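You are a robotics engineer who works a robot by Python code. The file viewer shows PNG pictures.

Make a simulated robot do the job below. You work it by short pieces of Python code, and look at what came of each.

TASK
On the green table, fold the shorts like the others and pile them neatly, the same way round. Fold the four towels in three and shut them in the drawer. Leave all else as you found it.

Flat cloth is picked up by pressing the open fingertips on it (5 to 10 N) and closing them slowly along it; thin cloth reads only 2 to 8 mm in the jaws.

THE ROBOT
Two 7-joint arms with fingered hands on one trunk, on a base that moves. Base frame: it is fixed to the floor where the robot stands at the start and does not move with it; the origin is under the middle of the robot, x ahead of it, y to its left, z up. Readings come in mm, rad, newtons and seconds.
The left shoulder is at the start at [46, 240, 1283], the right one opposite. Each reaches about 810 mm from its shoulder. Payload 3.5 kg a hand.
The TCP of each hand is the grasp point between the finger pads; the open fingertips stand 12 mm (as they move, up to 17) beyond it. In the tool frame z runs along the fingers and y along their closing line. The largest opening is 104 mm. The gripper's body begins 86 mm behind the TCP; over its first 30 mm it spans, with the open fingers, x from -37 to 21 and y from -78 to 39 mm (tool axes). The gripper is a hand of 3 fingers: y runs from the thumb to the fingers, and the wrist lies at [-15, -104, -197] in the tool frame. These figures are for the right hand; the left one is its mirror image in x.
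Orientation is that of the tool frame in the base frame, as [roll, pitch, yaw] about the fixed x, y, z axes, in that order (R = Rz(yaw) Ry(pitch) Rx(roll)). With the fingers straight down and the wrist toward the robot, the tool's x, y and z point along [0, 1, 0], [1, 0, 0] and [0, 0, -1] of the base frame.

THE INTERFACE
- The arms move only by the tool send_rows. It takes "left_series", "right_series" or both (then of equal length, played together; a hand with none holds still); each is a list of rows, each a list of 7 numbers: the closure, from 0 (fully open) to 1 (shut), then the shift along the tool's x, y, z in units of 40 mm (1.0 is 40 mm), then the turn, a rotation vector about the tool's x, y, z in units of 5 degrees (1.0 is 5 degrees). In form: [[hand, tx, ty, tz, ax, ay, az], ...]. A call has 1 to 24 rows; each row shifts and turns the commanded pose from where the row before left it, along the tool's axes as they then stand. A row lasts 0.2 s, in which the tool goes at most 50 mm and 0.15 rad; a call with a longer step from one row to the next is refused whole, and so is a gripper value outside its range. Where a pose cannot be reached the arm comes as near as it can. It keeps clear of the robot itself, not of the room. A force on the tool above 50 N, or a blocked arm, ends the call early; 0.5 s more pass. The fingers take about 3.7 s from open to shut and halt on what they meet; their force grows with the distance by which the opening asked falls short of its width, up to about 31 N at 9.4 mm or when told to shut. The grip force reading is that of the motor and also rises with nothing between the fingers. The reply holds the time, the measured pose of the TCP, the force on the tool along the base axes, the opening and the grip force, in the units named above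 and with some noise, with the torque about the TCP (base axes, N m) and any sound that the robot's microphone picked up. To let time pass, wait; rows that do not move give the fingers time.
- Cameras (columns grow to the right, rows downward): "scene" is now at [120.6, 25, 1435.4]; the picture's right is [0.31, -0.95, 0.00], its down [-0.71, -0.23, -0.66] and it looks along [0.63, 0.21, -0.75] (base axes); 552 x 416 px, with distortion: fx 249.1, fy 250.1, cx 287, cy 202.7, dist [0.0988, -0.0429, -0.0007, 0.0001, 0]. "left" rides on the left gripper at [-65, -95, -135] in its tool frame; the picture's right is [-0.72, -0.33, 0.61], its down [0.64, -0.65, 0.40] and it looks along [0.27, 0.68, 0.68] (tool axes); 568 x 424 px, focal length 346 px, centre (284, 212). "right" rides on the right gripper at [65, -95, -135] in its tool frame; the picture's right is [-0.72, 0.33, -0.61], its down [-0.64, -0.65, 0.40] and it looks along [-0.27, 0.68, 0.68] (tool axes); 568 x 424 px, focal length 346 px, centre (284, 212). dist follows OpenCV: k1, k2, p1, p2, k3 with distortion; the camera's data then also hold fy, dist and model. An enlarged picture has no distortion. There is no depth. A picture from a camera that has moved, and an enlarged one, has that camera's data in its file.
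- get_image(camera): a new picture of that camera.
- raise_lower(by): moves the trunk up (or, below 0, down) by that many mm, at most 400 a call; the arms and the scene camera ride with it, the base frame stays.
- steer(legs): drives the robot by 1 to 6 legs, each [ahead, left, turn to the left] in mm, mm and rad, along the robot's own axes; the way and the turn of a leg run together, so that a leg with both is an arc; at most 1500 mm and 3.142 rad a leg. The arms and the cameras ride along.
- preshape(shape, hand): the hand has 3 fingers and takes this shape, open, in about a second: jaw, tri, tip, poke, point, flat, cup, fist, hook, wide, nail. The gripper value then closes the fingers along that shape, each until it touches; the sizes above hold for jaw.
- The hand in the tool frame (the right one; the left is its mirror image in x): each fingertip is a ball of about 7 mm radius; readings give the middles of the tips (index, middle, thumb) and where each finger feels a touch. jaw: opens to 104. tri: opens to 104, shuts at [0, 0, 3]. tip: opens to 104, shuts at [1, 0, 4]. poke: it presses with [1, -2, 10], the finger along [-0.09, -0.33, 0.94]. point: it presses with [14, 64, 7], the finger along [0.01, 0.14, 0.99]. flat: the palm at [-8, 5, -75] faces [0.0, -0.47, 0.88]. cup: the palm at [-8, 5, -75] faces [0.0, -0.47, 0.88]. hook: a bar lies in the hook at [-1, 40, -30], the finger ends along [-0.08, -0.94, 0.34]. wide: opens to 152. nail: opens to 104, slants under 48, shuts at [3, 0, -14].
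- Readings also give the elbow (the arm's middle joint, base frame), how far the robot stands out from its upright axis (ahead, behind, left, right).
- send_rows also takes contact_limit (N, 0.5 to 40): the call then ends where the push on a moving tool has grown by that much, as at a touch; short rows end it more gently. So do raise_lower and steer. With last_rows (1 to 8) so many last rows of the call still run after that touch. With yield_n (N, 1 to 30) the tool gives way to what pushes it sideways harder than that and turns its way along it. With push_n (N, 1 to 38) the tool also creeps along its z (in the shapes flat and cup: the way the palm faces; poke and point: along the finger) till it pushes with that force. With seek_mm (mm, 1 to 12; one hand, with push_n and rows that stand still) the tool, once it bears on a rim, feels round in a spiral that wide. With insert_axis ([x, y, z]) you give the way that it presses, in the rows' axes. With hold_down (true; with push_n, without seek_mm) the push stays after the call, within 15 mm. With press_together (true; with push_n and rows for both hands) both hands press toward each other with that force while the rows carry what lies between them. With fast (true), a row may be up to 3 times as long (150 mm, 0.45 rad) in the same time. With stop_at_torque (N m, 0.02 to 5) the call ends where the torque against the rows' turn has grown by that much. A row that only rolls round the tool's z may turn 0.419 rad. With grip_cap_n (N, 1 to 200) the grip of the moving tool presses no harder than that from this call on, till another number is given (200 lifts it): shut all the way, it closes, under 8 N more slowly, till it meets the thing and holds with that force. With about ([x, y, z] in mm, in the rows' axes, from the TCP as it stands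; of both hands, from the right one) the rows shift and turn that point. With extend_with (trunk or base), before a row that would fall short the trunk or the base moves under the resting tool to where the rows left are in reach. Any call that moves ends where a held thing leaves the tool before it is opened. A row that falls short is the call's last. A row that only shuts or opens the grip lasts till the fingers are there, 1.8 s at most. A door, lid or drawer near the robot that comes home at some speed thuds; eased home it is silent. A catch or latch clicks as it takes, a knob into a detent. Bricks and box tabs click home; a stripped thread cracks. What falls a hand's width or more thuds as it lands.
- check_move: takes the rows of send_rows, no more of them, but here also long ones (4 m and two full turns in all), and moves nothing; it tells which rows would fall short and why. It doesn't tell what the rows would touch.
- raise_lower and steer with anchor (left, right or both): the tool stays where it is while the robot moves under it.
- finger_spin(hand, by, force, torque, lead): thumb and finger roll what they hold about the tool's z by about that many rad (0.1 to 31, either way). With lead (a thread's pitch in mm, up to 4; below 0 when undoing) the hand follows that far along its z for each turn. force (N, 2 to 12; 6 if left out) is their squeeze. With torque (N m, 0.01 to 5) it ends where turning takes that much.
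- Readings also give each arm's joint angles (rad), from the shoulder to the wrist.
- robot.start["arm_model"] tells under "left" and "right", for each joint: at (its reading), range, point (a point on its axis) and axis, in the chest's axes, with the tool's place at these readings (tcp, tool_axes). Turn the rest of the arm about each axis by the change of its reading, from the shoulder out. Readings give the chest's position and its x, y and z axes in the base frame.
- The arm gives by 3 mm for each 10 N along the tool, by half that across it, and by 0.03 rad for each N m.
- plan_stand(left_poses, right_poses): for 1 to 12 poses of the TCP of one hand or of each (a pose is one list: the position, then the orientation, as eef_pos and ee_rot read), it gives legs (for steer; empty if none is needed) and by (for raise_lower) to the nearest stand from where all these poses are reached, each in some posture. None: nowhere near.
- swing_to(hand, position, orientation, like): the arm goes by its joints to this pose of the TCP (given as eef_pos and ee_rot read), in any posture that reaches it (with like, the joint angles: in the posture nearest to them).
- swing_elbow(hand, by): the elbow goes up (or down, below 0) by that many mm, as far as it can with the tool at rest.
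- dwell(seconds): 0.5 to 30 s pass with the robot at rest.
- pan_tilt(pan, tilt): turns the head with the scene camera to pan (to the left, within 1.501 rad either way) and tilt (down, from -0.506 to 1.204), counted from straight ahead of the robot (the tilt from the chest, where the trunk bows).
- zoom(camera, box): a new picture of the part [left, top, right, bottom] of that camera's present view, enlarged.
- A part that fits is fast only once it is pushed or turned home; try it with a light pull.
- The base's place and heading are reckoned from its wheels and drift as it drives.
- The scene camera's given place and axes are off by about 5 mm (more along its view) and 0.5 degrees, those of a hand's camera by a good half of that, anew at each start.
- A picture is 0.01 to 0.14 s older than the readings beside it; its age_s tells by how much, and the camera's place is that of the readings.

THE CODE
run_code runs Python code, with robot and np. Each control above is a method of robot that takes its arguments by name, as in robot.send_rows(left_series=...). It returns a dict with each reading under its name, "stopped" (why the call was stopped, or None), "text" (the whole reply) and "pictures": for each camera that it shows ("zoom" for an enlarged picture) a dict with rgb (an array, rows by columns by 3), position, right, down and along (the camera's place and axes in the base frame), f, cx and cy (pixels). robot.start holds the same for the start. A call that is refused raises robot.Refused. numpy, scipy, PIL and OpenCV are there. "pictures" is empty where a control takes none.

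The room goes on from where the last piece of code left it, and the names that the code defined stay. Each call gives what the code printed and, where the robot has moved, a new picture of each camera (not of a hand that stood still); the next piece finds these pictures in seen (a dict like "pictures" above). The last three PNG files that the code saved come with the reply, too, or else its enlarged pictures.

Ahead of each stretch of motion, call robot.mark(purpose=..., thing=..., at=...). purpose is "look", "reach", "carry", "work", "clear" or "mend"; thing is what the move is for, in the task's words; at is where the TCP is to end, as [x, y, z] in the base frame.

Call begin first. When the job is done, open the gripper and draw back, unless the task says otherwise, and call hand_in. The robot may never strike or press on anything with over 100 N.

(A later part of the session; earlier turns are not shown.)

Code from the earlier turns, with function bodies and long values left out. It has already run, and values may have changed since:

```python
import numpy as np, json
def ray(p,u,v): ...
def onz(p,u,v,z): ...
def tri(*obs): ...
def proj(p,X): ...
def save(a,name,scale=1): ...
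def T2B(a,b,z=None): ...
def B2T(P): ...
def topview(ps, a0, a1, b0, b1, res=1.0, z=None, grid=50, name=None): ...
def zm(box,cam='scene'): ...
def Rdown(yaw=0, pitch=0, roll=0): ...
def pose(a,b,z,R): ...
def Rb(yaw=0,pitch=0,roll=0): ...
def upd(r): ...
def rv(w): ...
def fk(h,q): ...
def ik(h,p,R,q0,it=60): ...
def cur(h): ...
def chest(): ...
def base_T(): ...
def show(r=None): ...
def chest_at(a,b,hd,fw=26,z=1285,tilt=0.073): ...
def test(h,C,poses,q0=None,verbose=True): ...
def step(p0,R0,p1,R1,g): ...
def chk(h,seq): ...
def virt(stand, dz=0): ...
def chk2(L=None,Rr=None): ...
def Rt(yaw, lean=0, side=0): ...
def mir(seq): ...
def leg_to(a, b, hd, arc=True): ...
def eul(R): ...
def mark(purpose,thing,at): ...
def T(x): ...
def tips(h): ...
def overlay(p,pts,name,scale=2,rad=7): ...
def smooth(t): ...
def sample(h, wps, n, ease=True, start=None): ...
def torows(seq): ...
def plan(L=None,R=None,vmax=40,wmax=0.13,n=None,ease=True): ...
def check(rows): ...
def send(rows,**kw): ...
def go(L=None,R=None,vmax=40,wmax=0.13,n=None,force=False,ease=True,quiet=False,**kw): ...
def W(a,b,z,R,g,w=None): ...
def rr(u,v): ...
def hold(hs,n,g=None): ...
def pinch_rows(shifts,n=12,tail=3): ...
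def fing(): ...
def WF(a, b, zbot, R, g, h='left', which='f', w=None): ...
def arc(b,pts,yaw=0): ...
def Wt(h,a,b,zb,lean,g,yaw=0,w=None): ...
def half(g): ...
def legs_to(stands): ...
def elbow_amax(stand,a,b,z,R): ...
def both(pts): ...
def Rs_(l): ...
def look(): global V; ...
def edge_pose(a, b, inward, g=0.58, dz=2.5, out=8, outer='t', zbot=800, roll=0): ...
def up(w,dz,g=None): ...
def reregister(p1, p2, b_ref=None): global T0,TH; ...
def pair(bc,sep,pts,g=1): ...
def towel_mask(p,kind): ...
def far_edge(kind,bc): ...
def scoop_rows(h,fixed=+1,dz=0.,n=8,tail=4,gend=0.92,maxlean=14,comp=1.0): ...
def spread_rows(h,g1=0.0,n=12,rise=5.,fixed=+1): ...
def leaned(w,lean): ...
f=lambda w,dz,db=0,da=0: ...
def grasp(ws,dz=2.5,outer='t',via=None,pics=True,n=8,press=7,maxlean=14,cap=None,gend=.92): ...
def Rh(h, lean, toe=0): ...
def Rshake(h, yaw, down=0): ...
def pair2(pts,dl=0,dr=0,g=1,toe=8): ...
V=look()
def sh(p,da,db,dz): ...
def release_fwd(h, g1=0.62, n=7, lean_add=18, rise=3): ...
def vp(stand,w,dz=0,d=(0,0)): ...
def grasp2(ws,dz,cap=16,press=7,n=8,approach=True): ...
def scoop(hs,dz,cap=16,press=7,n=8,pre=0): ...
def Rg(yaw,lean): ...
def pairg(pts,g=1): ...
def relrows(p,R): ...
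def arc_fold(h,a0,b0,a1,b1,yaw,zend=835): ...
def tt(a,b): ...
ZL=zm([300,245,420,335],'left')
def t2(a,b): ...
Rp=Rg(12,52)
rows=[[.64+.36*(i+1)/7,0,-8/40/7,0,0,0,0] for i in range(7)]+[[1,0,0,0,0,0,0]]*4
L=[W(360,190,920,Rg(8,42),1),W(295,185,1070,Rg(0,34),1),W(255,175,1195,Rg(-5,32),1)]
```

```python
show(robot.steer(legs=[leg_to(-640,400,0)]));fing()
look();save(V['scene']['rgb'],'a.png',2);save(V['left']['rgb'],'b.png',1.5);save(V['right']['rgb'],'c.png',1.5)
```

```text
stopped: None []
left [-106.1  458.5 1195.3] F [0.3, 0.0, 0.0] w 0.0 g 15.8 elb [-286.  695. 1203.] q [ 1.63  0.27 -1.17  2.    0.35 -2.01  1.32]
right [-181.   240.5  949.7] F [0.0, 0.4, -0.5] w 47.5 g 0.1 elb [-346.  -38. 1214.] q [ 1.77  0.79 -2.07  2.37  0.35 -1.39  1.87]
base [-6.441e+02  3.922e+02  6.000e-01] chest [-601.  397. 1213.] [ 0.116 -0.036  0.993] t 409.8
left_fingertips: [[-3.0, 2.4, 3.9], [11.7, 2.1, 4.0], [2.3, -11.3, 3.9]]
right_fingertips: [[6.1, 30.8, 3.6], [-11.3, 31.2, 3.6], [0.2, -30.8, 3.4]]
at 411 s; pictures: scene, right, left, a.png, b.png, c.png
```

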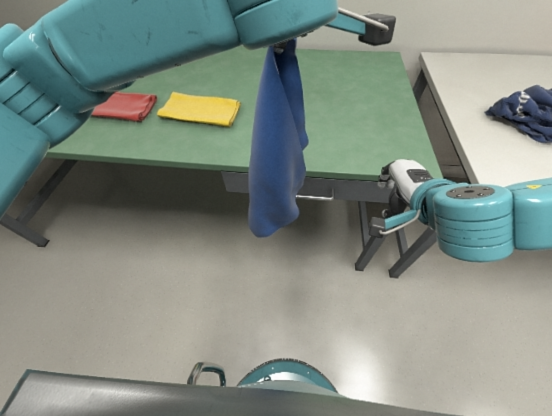

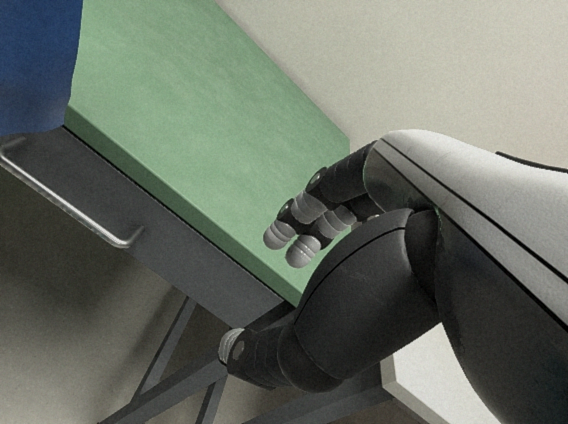

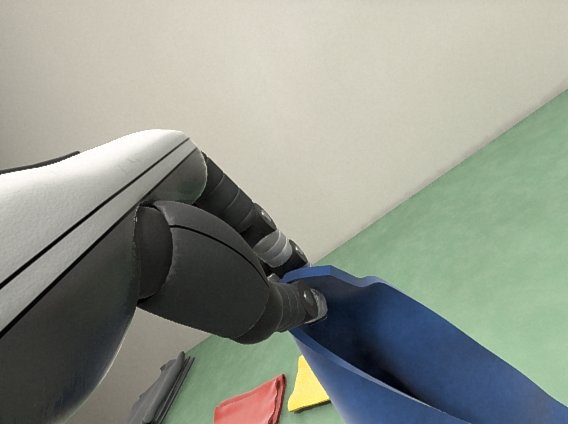

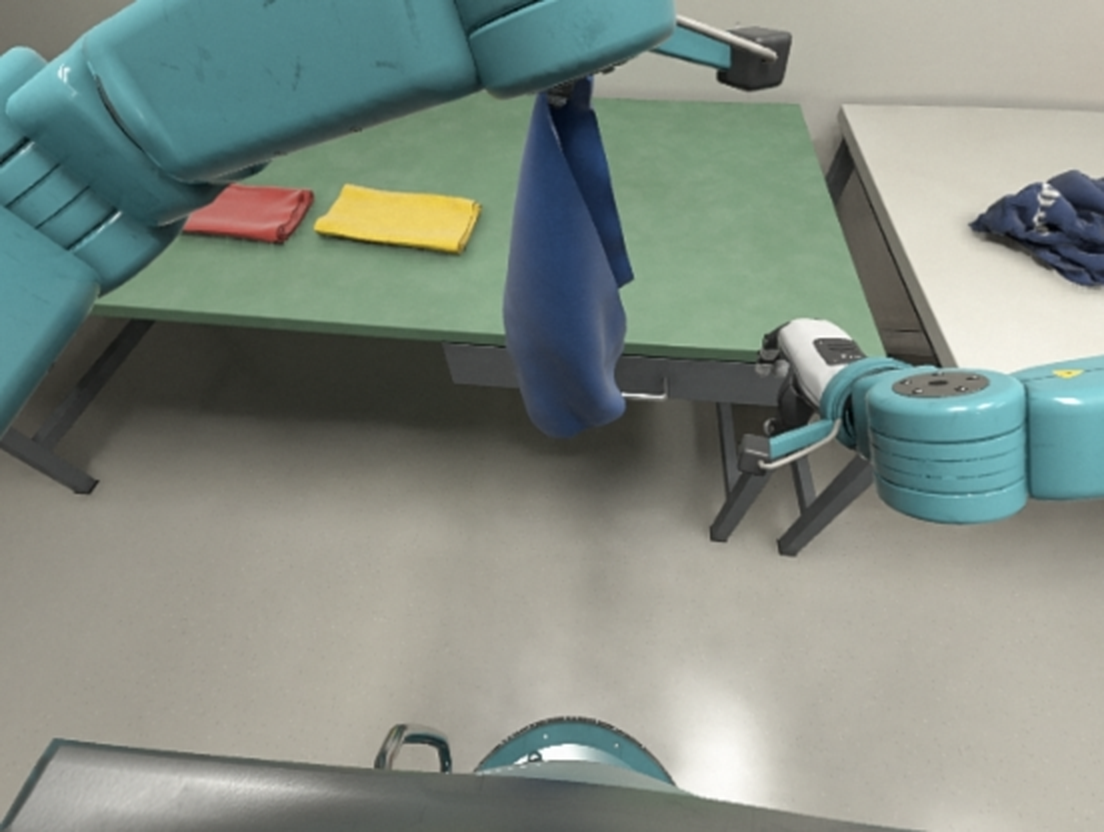

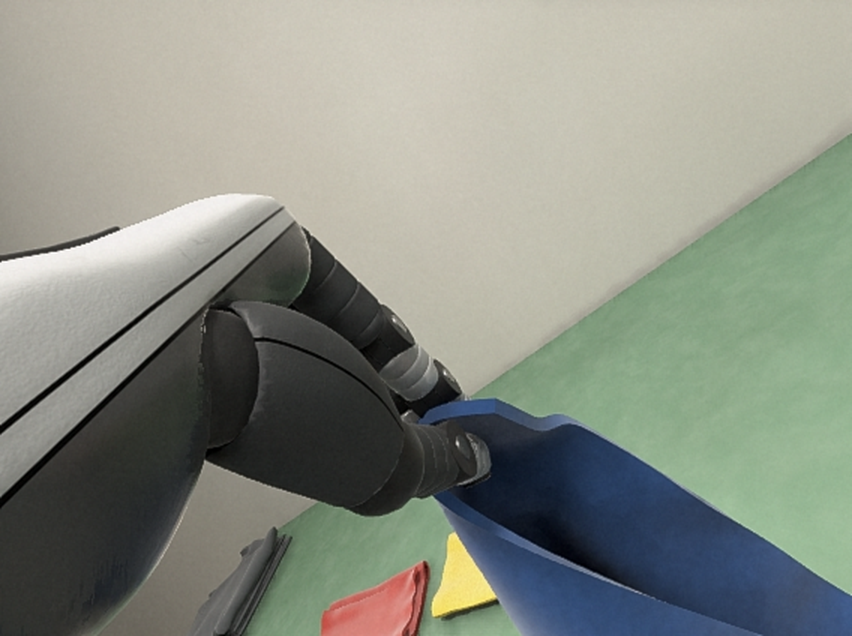

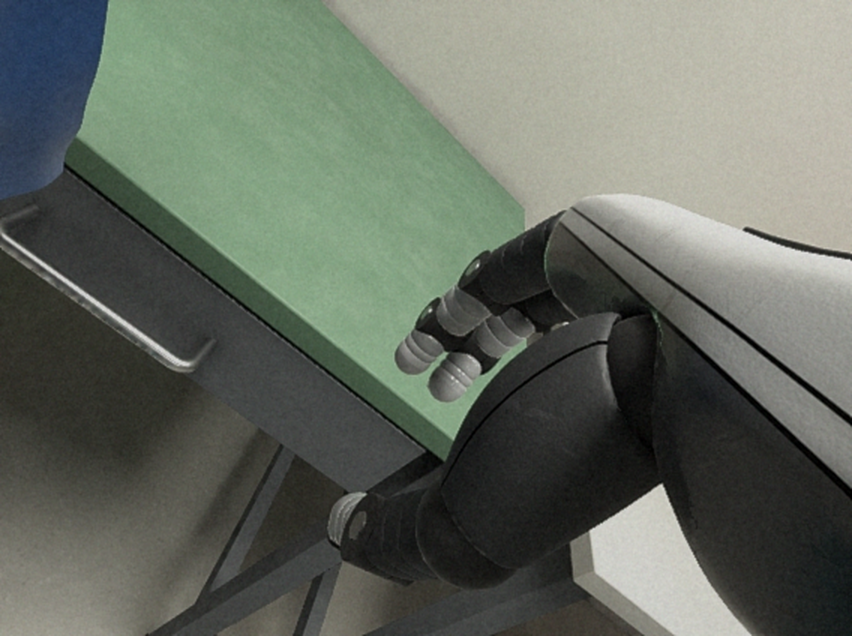

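```python
ZH=zm([275,95,355,165]);save(ZH['rgb'],'a.png',1.5)
o,d=ray(V['scene'],316.5,139);p=cur('left')[0]
for s in np.arange(480,720,20): X=o+d*s;print(s,B2T(X).round(),round(np.linalg.norm(X-p)))
# edge in left cam
oe,de=ray(V['left'],567,396)
for uv in((298,55),(303,80),(308,105),(312,122)): 
    X,e=tri((V['scene'],*uv),(V['left'],567,396));print(uv,B2T(X).round(),e)
```

```text
480 [-135.  392. 1047.] 165
500 [-120.  391. 1034.] 175
520 [-105.  391. 1021.] 187
540 [ -89.  390. 1008.] 200
560 [-74. 390. 995.] 214
580 [-59. 389. 983.] 229
600 [-43. 388. 970.] 244
620 [-28. 388. 957.] 261
640 [-13. 387. 944.] 277
660 [  3. 387. 931.] 294
680 [ 18. 386. 919.] 312
700 [ 33. 386. 906.] 330
(298, 55) [-212.  399. 1217.] [26.9, 26.9]
(303, 80) [-181.  400. 1173.] [21.0, 21.0]
(308, 105) [-139.  400. 1112.] [12.3, 12.3]
(312, 122) [-105.  400. 1058.] [3.4, 3.4]
at 414 s; pictures: a.png
```

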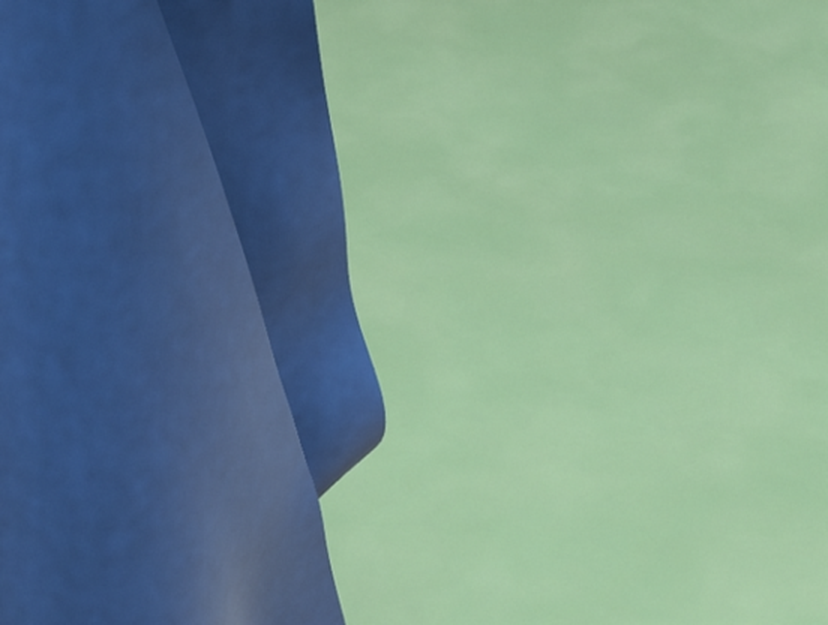

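```python
Rs=Rshake('right',75,22)
Rr=[W(-88,295,1005,Rs,.55)]
print(check(plan(None,Rr,36)))
mark('reach','blue towel',Rr[-1][0])
go(None,Rr,vmax=36)
look();save(V['scene']['rgb'],'a.png',2);save(V['right']['rgb'],'b.png',2)
```

```text
every row is in reach
stopped: None []
left [-106.1  458.3 1195. ] F [0.5, 0.0, -0.1] w 0.0 g 16.4 elb [-287.  695. 1203.] q [ 1.63  0.27 -1.18  2.    0.35 -2.01  1.32]
right [ -88.1  295.1 1004.5] F [0.1, 0.0, -0.8] w 47.5 g 0.0 elb [-404.  -77. 1127.] q [ 1.23  0.98 -1.5   1.96 -0.02 -0.39  2.67]
base [-6.445e+02  3.922e+02  6.000e-01] chest [-601.  397. 1213.] [ 0.116 -0.036  0.993] t 419.8
at 420 s; pictures: scene, right, a.png, b.png
```

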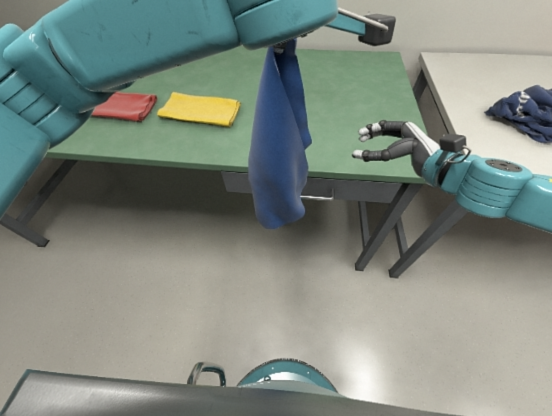

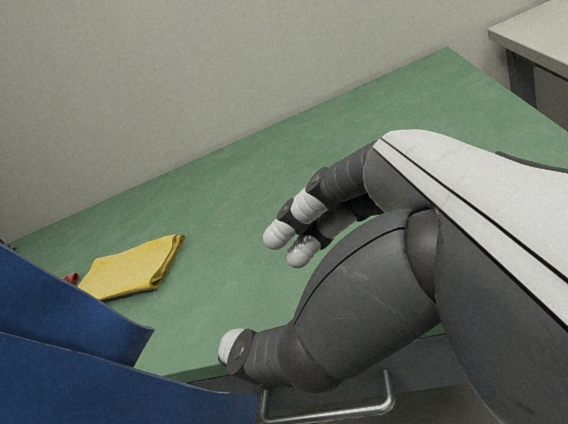

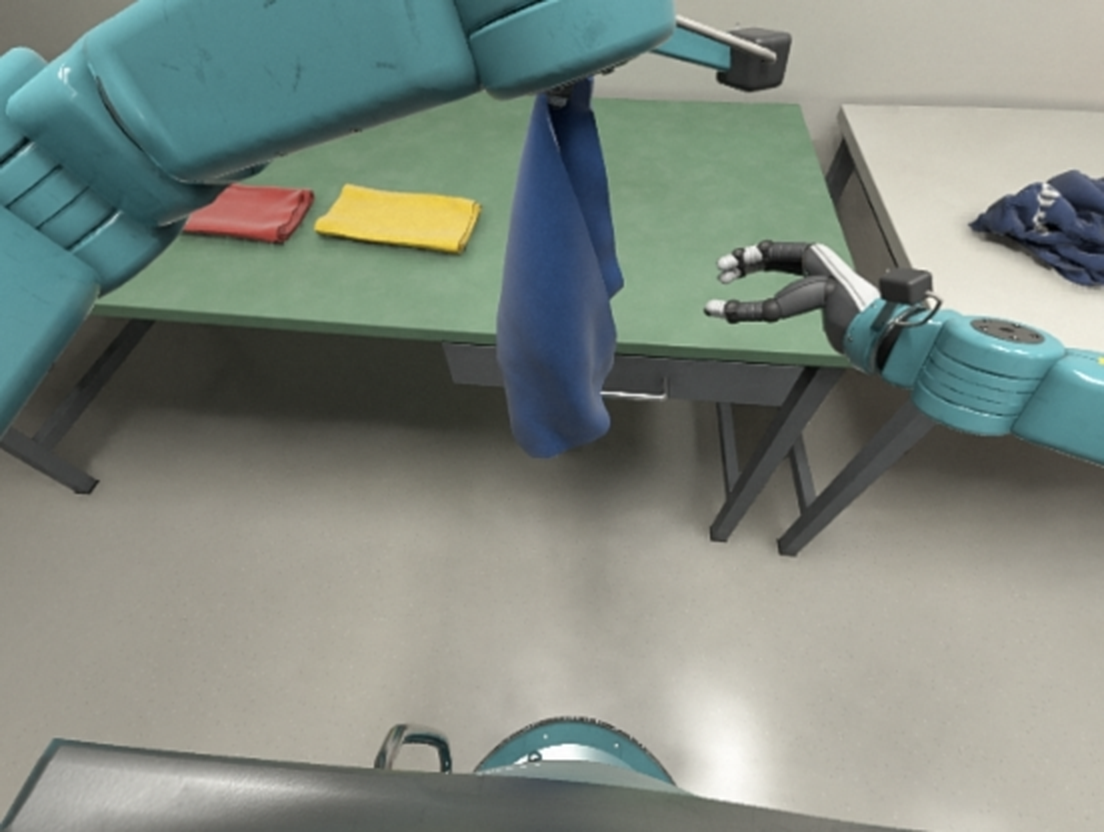

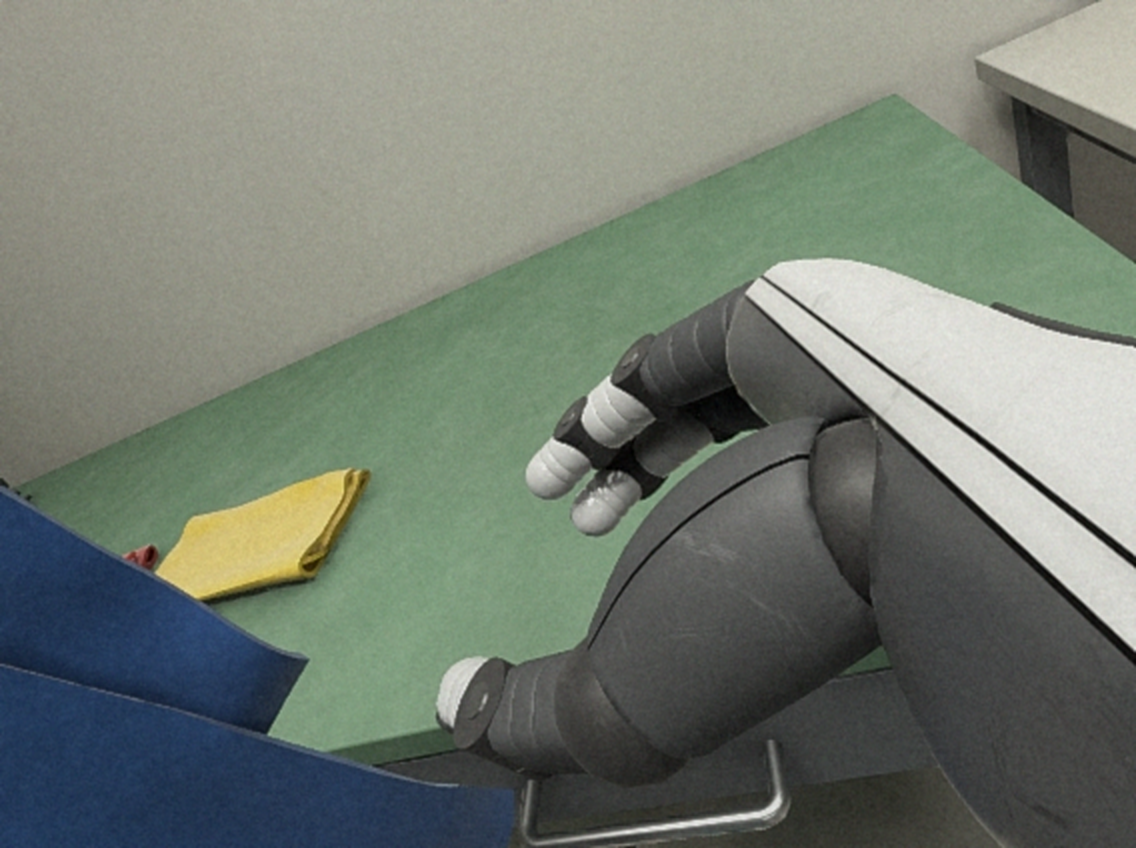

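```python
import time
for i in range(6):
    r=robot.get_image(camera='right');p=r['pictures']['right'];m=towel_mask(p['rgb'],'blue')
    sub=m[300:345,100:200];ys,xs=np.nonzero(sub);print(r.get('time'),xs.max()+100 if len(xs) else None,ys[xs.argmax()]+300 if len(xs) else None)
    time.sleep(.25)
ZH=zm([265,95,355,163]);ZR=zm([0,235,260,424],'right');save(ZH['rgb'],'a.png',2);save(ZR['rgb'],'b.png',2)
```

```text
None 150 330
None 151 330
None 151 330
None 151 330
None 151 330
None 150 330
at 420 s; pictures: a.png, b.png
```

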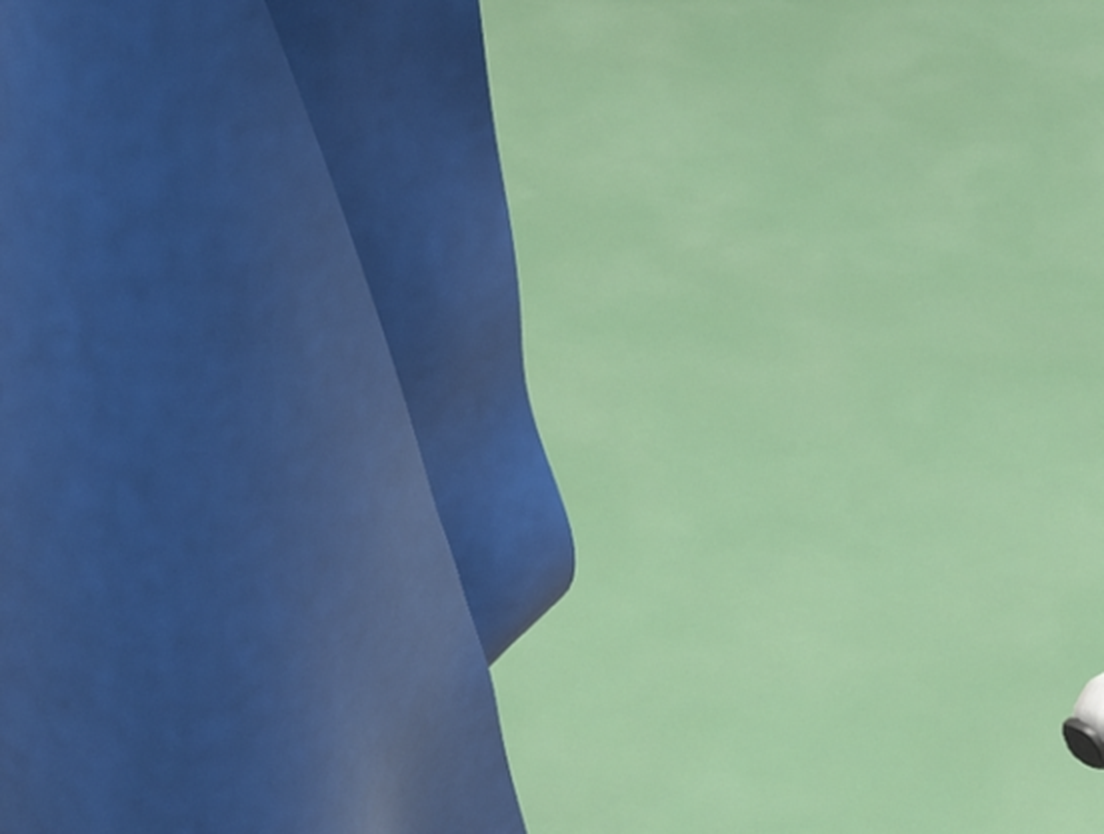

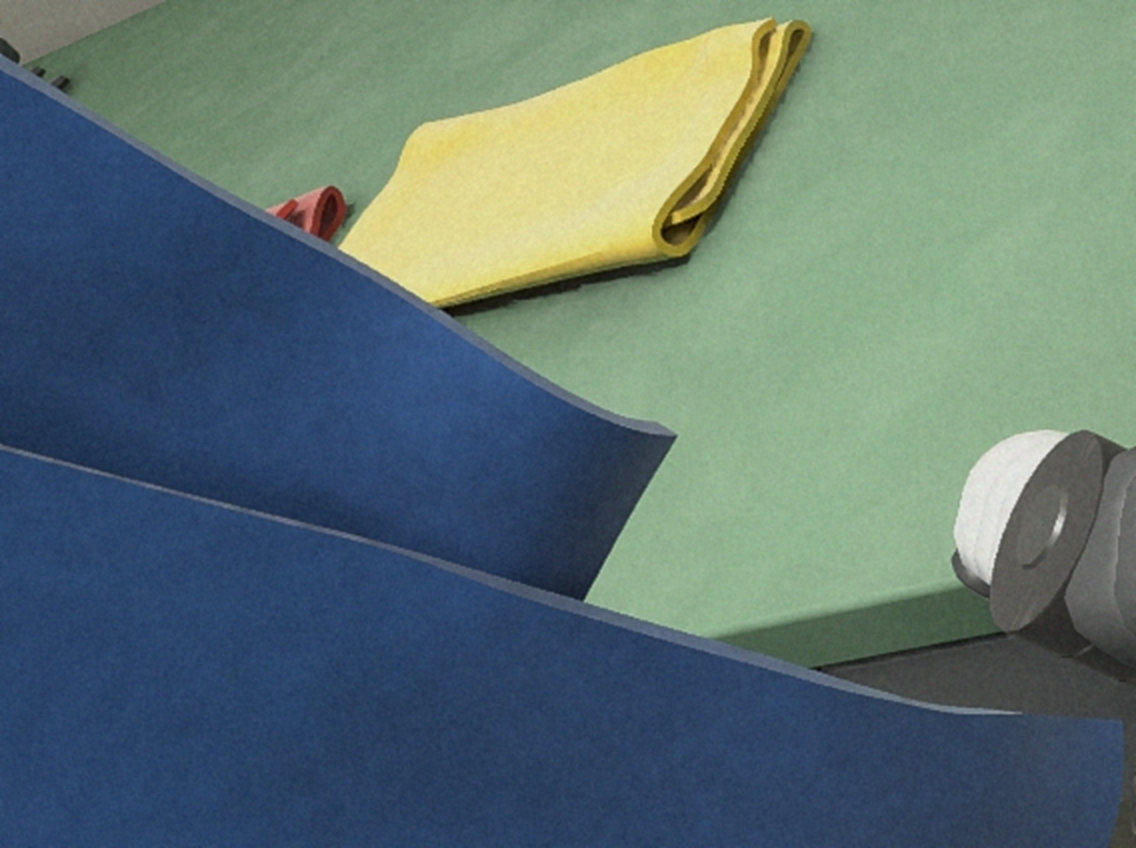

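```python
def match(p1,e1,p2,e2):
    e1=np.array(e1)/2;e2=np.array(e2)/2
    t=np.linspace(0,len(e2)-1,500);ei=np.stack([np.interp(t,range(len(e2)),e2[:,k]) for k in(0,1)],1)
    for s in e1:
        best=min((tri((p1,*s),(p2,*r)) for r in ei),key=lambda x:x[1][0]);print(B2T(best[0]).round(1),best[1])
print('short edge');match(ZR,[(10,62),(150,155),(300,238),(450,320),(560,390),(620,420),(676,436)],ZH,[(481,0),(495,120),(510,220),(521,310),(525,390),(545,450),(568,515),(575,560),(570,590)])
print('long edge from corner');match(ZR,[(650,482),(620,535),(585,598)],ZH,[(570,590),(530,628),(488,666),(400,750)])
print('front edge');match(ZR,[(5,446),(200,497),(400,550),(600,608),(800,665),(950,710)],ZH,[(265,0),(330,170),(385,335),(430,480),(465,600),(490,675),(500,740),(526,832)])
# scene bias: own fingertips
for X in tips('right'): print(proj(V['scene'],X).round(1))
overlay(zm([340,105,420,175]),tips('right'),'c.png',scale=1,rad=8)
```

```text
short edge
[ -87.5  416.8 1076. ] [0.0, 0.0]
[ -87.4  413.5 1058.2] [0.0, 0.0]
[ -84.6  411.  1037.9] [0.0, 0.0]
[ -83.3  405.2 1016.6] [0.0, 0.0]
[-84.  399.8 999.4] [0.0, 0.0]
[-81.4 399.6 988.2] [0.0, 0.0]
[-76.1 399.3 980. ] [2.5, 2.5]
long edge from corner
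[-78.7 410.  970.6] [0.0, 0.0]
[-84.4 416.1 966.9] [0.0, 0.0]
[-91.3 423.1 962.6] [0.0, 0.0]
front edge
[-117.1  425.3 1044.5] [0.1, 0.1]
[-111.8  420.8 1023.9] [0.1, 0.1]
[-105.9  415.4  999.3] [0.0, 0.0]
[-98.6 409.9 969.3] [0.0, 0.0]
[-89.4 403.1 934.2] [1.0, 1.0]
[-76.1 399.9 908.4] [10.2, 10.2]
[[363.9 131.5]]
[[365.  138.3]]
[[357.9 153. ]]
at 420 s; pictures: c.png
```

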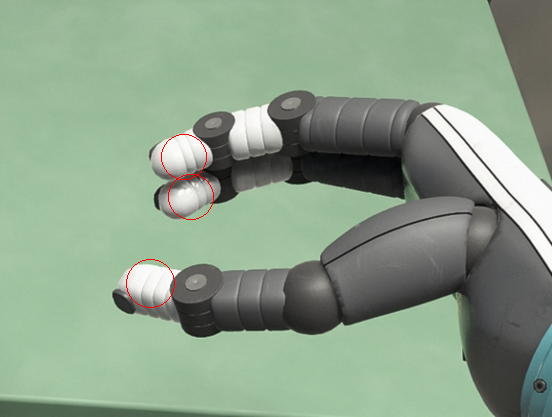

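```python
Rs=Rshake('right',82,20);g=.62
def TH_at(a,b,z,R,g): return (T2B(a,b,z)-R@np.array([0,-half(g),3.]),R,g)
Rr=[TH_at(-100,370,1012,Rs,g),TH_at(-97,416,998,Rs,g)]
print(B2T(Rr[-1][0]),check(plan(None,Rr,20)))
mark('reach','blue towel',Rr[-1][0])
go(None,Rr,vmax=20)
look();save(zm([265,95,355,163])['rgb'],'a.png',2);save(zm([110,190,400,410],'right')['rgb'],'b.png',2)
```

```text
[-69.90249822 409.34491193 999.02606043] every row is in reach
stopped: None []
left [-106.1  458.1 1195. ] F [0.5, 0.3, 0.0] w 0.0 g 15.5 elb [-287.  695. 1203.] q [ 1.63  0.27 -1.18  2.    0.35 -2.01  1.32]
right [-69.7 409.3 998.7] F [0.8, -0.3, 0.7] w 38.4 g 0.1 elb [-343.    0. 1100.] q [ 1.24  0.65 -1.49  1.74  0.04 -0.38  2.57]
base [-6.445e+02  3.922e+02  6.000e-01] chest [-601.  396. 1213.] [ 0.116 -0.036  0.993] t 421.8
at 423 s; pictures: scene, right, a.png, b.png
```

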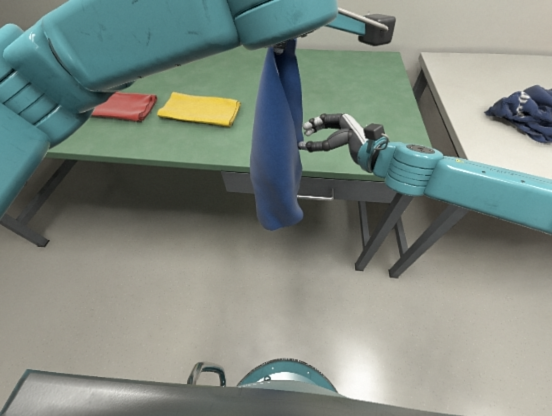

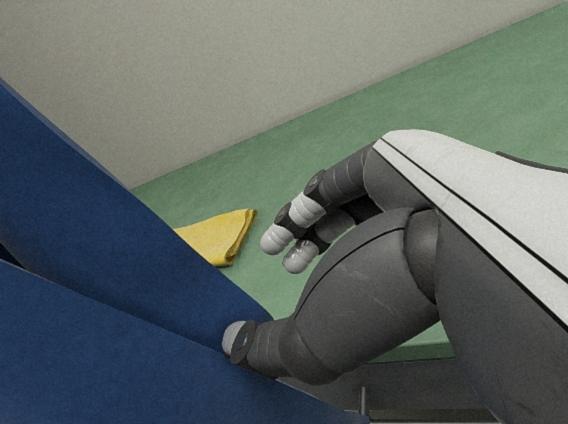

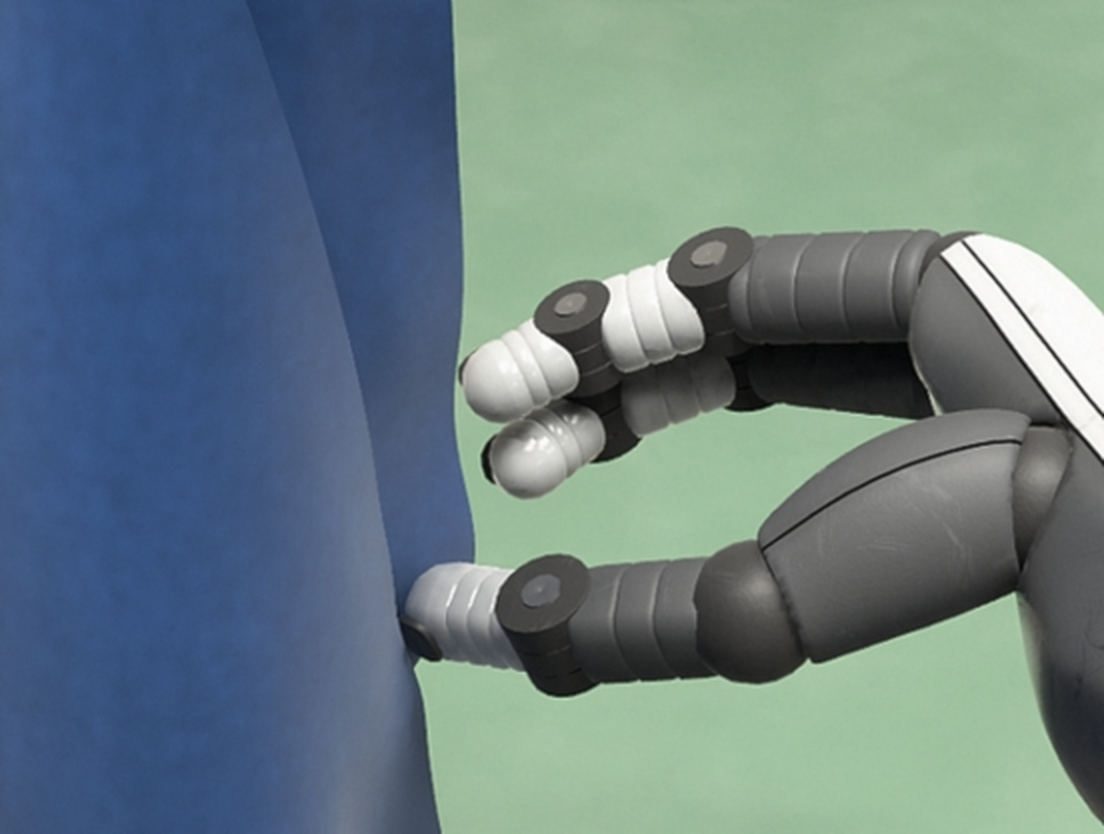

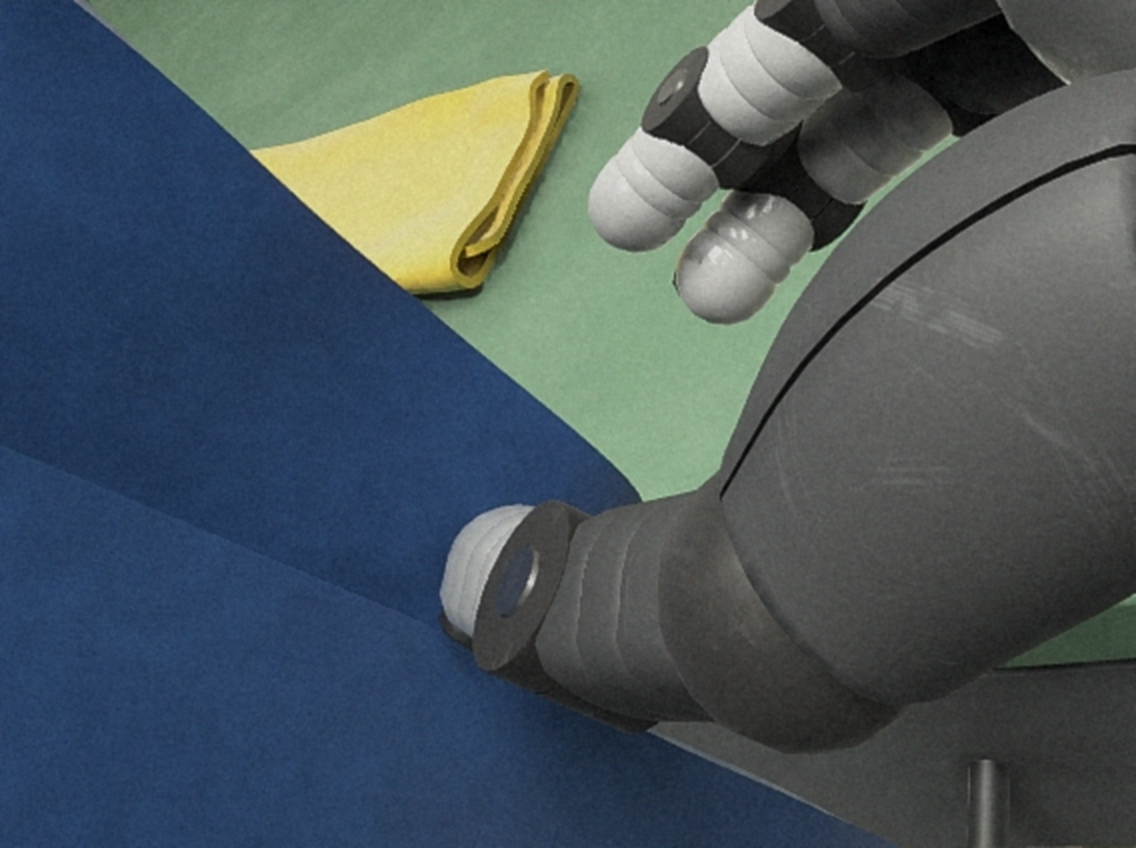

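```python
ZH=zm([265,95,355,163]);ZR=zm([110,190,400,410],'right')
save(ZH['rgb'],'a.png',2);save(np.clip(ZR['rgb']*1.7,0,255),'b.png',2)
print('short edge');match(ZR,[(85,2),(250,150),(415,297),(540,400),(610,460),(640,495)],ZH,[(452,0),(458,130),(463,260),(458,380),(460,450),(470,510),(474,560),(470,590)])
print('front edge');match(ZR,[(5,449),(200,528),(420,618),(680,745),(850,822)],ZH,[(246,0),(300,150),(345,320),(375,450),(392,570),(412,660),(425,730),(440,832)])
print([B2T(x).round(1) for x in tips('right')])
```

```text
short edge
[ -89.1  423.  1075.7] [0.0, 0.0]
[ -86.7  421.7 1053.4] [0.0, 0.0]
[ -82.9  421.  1025.7] [0.0, 0.0]
[ -80.7  418.1 1002.9] [0.0, 0.0]
[-78.8 417.1 987.7] [0.0, 0.0]
[-78.2 416.8 981.6] [1.6, 1.6]
front edge
[-121.2  433.  1050.8] [0.0, 0.0]
[-115.6  430.7 1029.9] [0.0, 0.0]
[-108.   427.  1000.2] [0.0, 0.0]
[-98.5 420.6 952.1] [0.0, 0.0]
[-90.  414.7 925.5] [8.0, 8.0]
[array([ -41.8,  411.1, 1003.2]), array([-42.7, 405.1, 987.3]), array([-96.8, 416.4, 997.7])]
at 424 s; pictures: a.png, b.png
```

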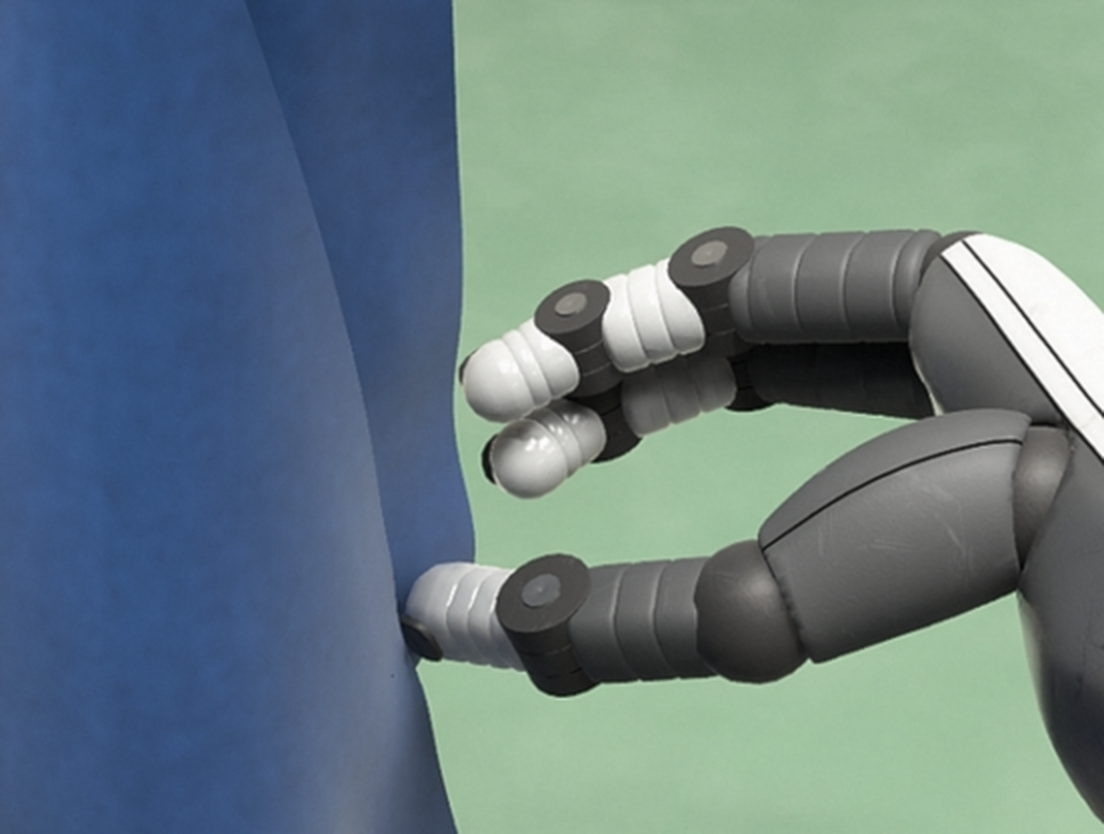

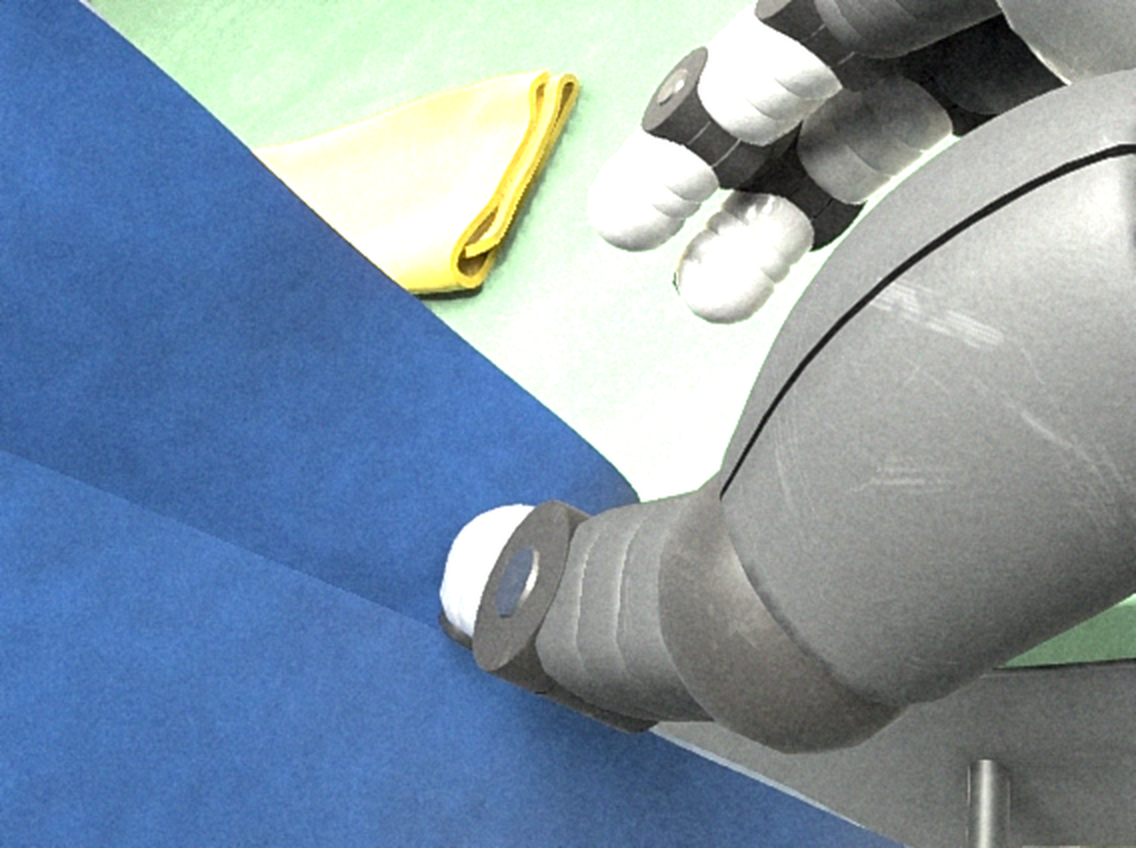

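```python
mark('mend','blue towel',T2B(-52,398,999))
go(None,[TH_at(-98,407,998,Rs,g)],n=5)
go(None,[TH_at(-90,407,998,Rs,g),TH_at(-72,408,998,Rs,g)],n=6)
ZH=zm([265,95,355,163]);ZR=zm([110,190,400,410],'right')
save(ZH['rgb'],'a.png',2);save(np.clip(ZR['rgb']*1.4,0,255),'b.png',2)
```

```text
stopped: None []
left [-106.1  458.3 1195. ] F [0.4, 0.1, -0.1] w 0.0 g 16.5 elb [-287.  695. 1203.] q [ 1.63  0.27 -1.18  2.    0.35 -2.01  1.32]
right [-70.8 400.6 999.6] F [0.6, 0.1, -0.4] w 38.4 g 0.1 elb [-347.   -7. 1101.] q [ 1.24  0.67 -1.49  1.75  0.04 -0.37  2.57]
base [-6.445e+02  3.922e+02  6.000e-01] chest [-601.  397. 1213.] [ 0.116 -0.036  0.992] t 425.1
stopped: None []
left [-106.1  458.3 1195. ] F [0.5, 0.2, 0.0] w 0.0 g 15.8 elb [-287.  695. 1203.] q [ 1.63  0.27 -1.18  2.    0.35 -2.01  1.32]
right [-45.  400.9 998.5] F [-0.3, 0.0, 0.4] w 38.4 g 0.0 elb [-339.    6. 1103.] q [ 1.26  0.63 -1.49  1.64  0.07 -0.3   2.56]
base [-6.445e+02  3.922e+02  6.000e-01] chest [-601.  397. 1213.] [ 0.116 -0.036  0.993] t 426.9
at 427 s; pictures: scene, right, a.png, b.png
```

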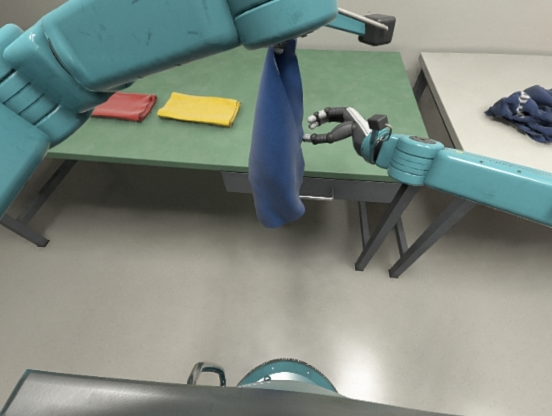

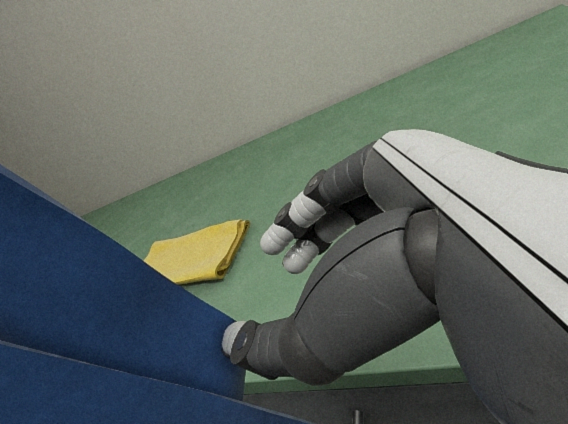

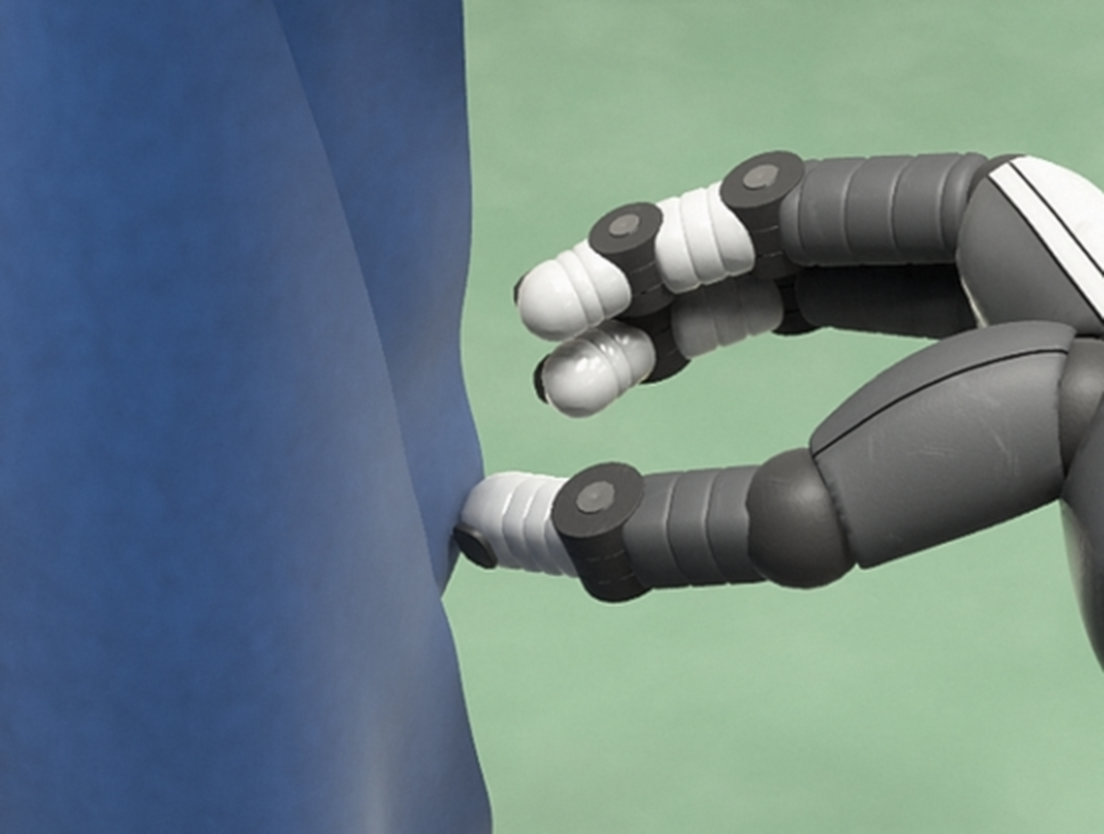

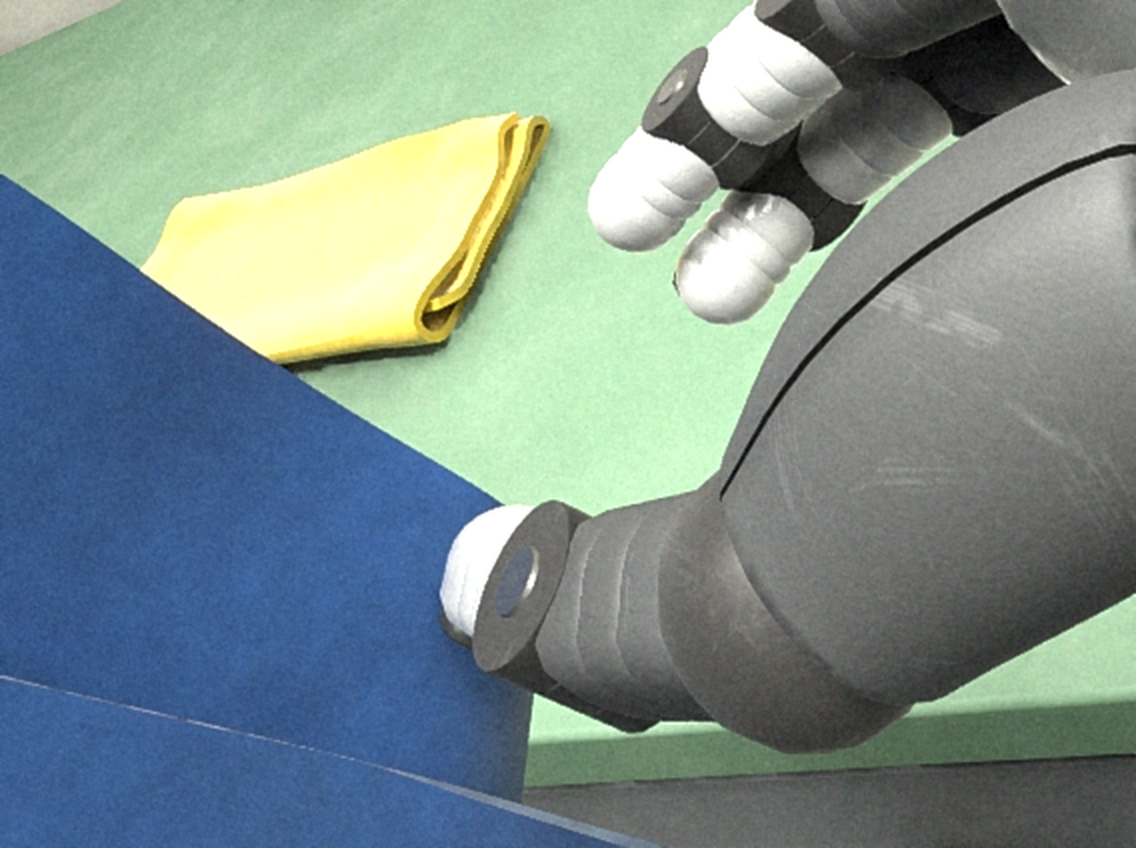

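```python
Rs2=Rshake('right',97,20)
Rr=[TH_at(-83,429,997,Rs2,g)]
print(check(plan(None,Rr,20)))
mark('reach','blue towel',Rr[-1][0])
go(None,Rr,n=5)
ZH=zm([265,95,355,163]);ZR=zm([110,190,400,410],'right')
save(ZH['rgb'],'a.png',2);save(np.clip(ZR['rgb']*1.4,0,255),'b.png',2)
```

```text
every row is in reach
stopped: None []
left [-106.1  458.3 1195. ] F [0.2, 0.3, 0.0] w 0.0 g 16.4 elb [-287.  695. 1203.] q [ 1.63  0.27 -1.18  2.    0.35 -2.01  1.32]
right [-55.1 429.4 998.3] F [0.3, -1.6, 0.4] w 38.4 g 0.1 elb [-312.   30. 1140.] q [ 1.45  0.54 -1.73  1.43  0.2   0.08  2.53]
base [-6.445e+02  3.922e+02  6.000e-01] chest [-601.  397. 1213.] [ 0.116 -0.036  0.992] t 428.7
at 429 s; pictures: scene, right, a.png, b.png
```

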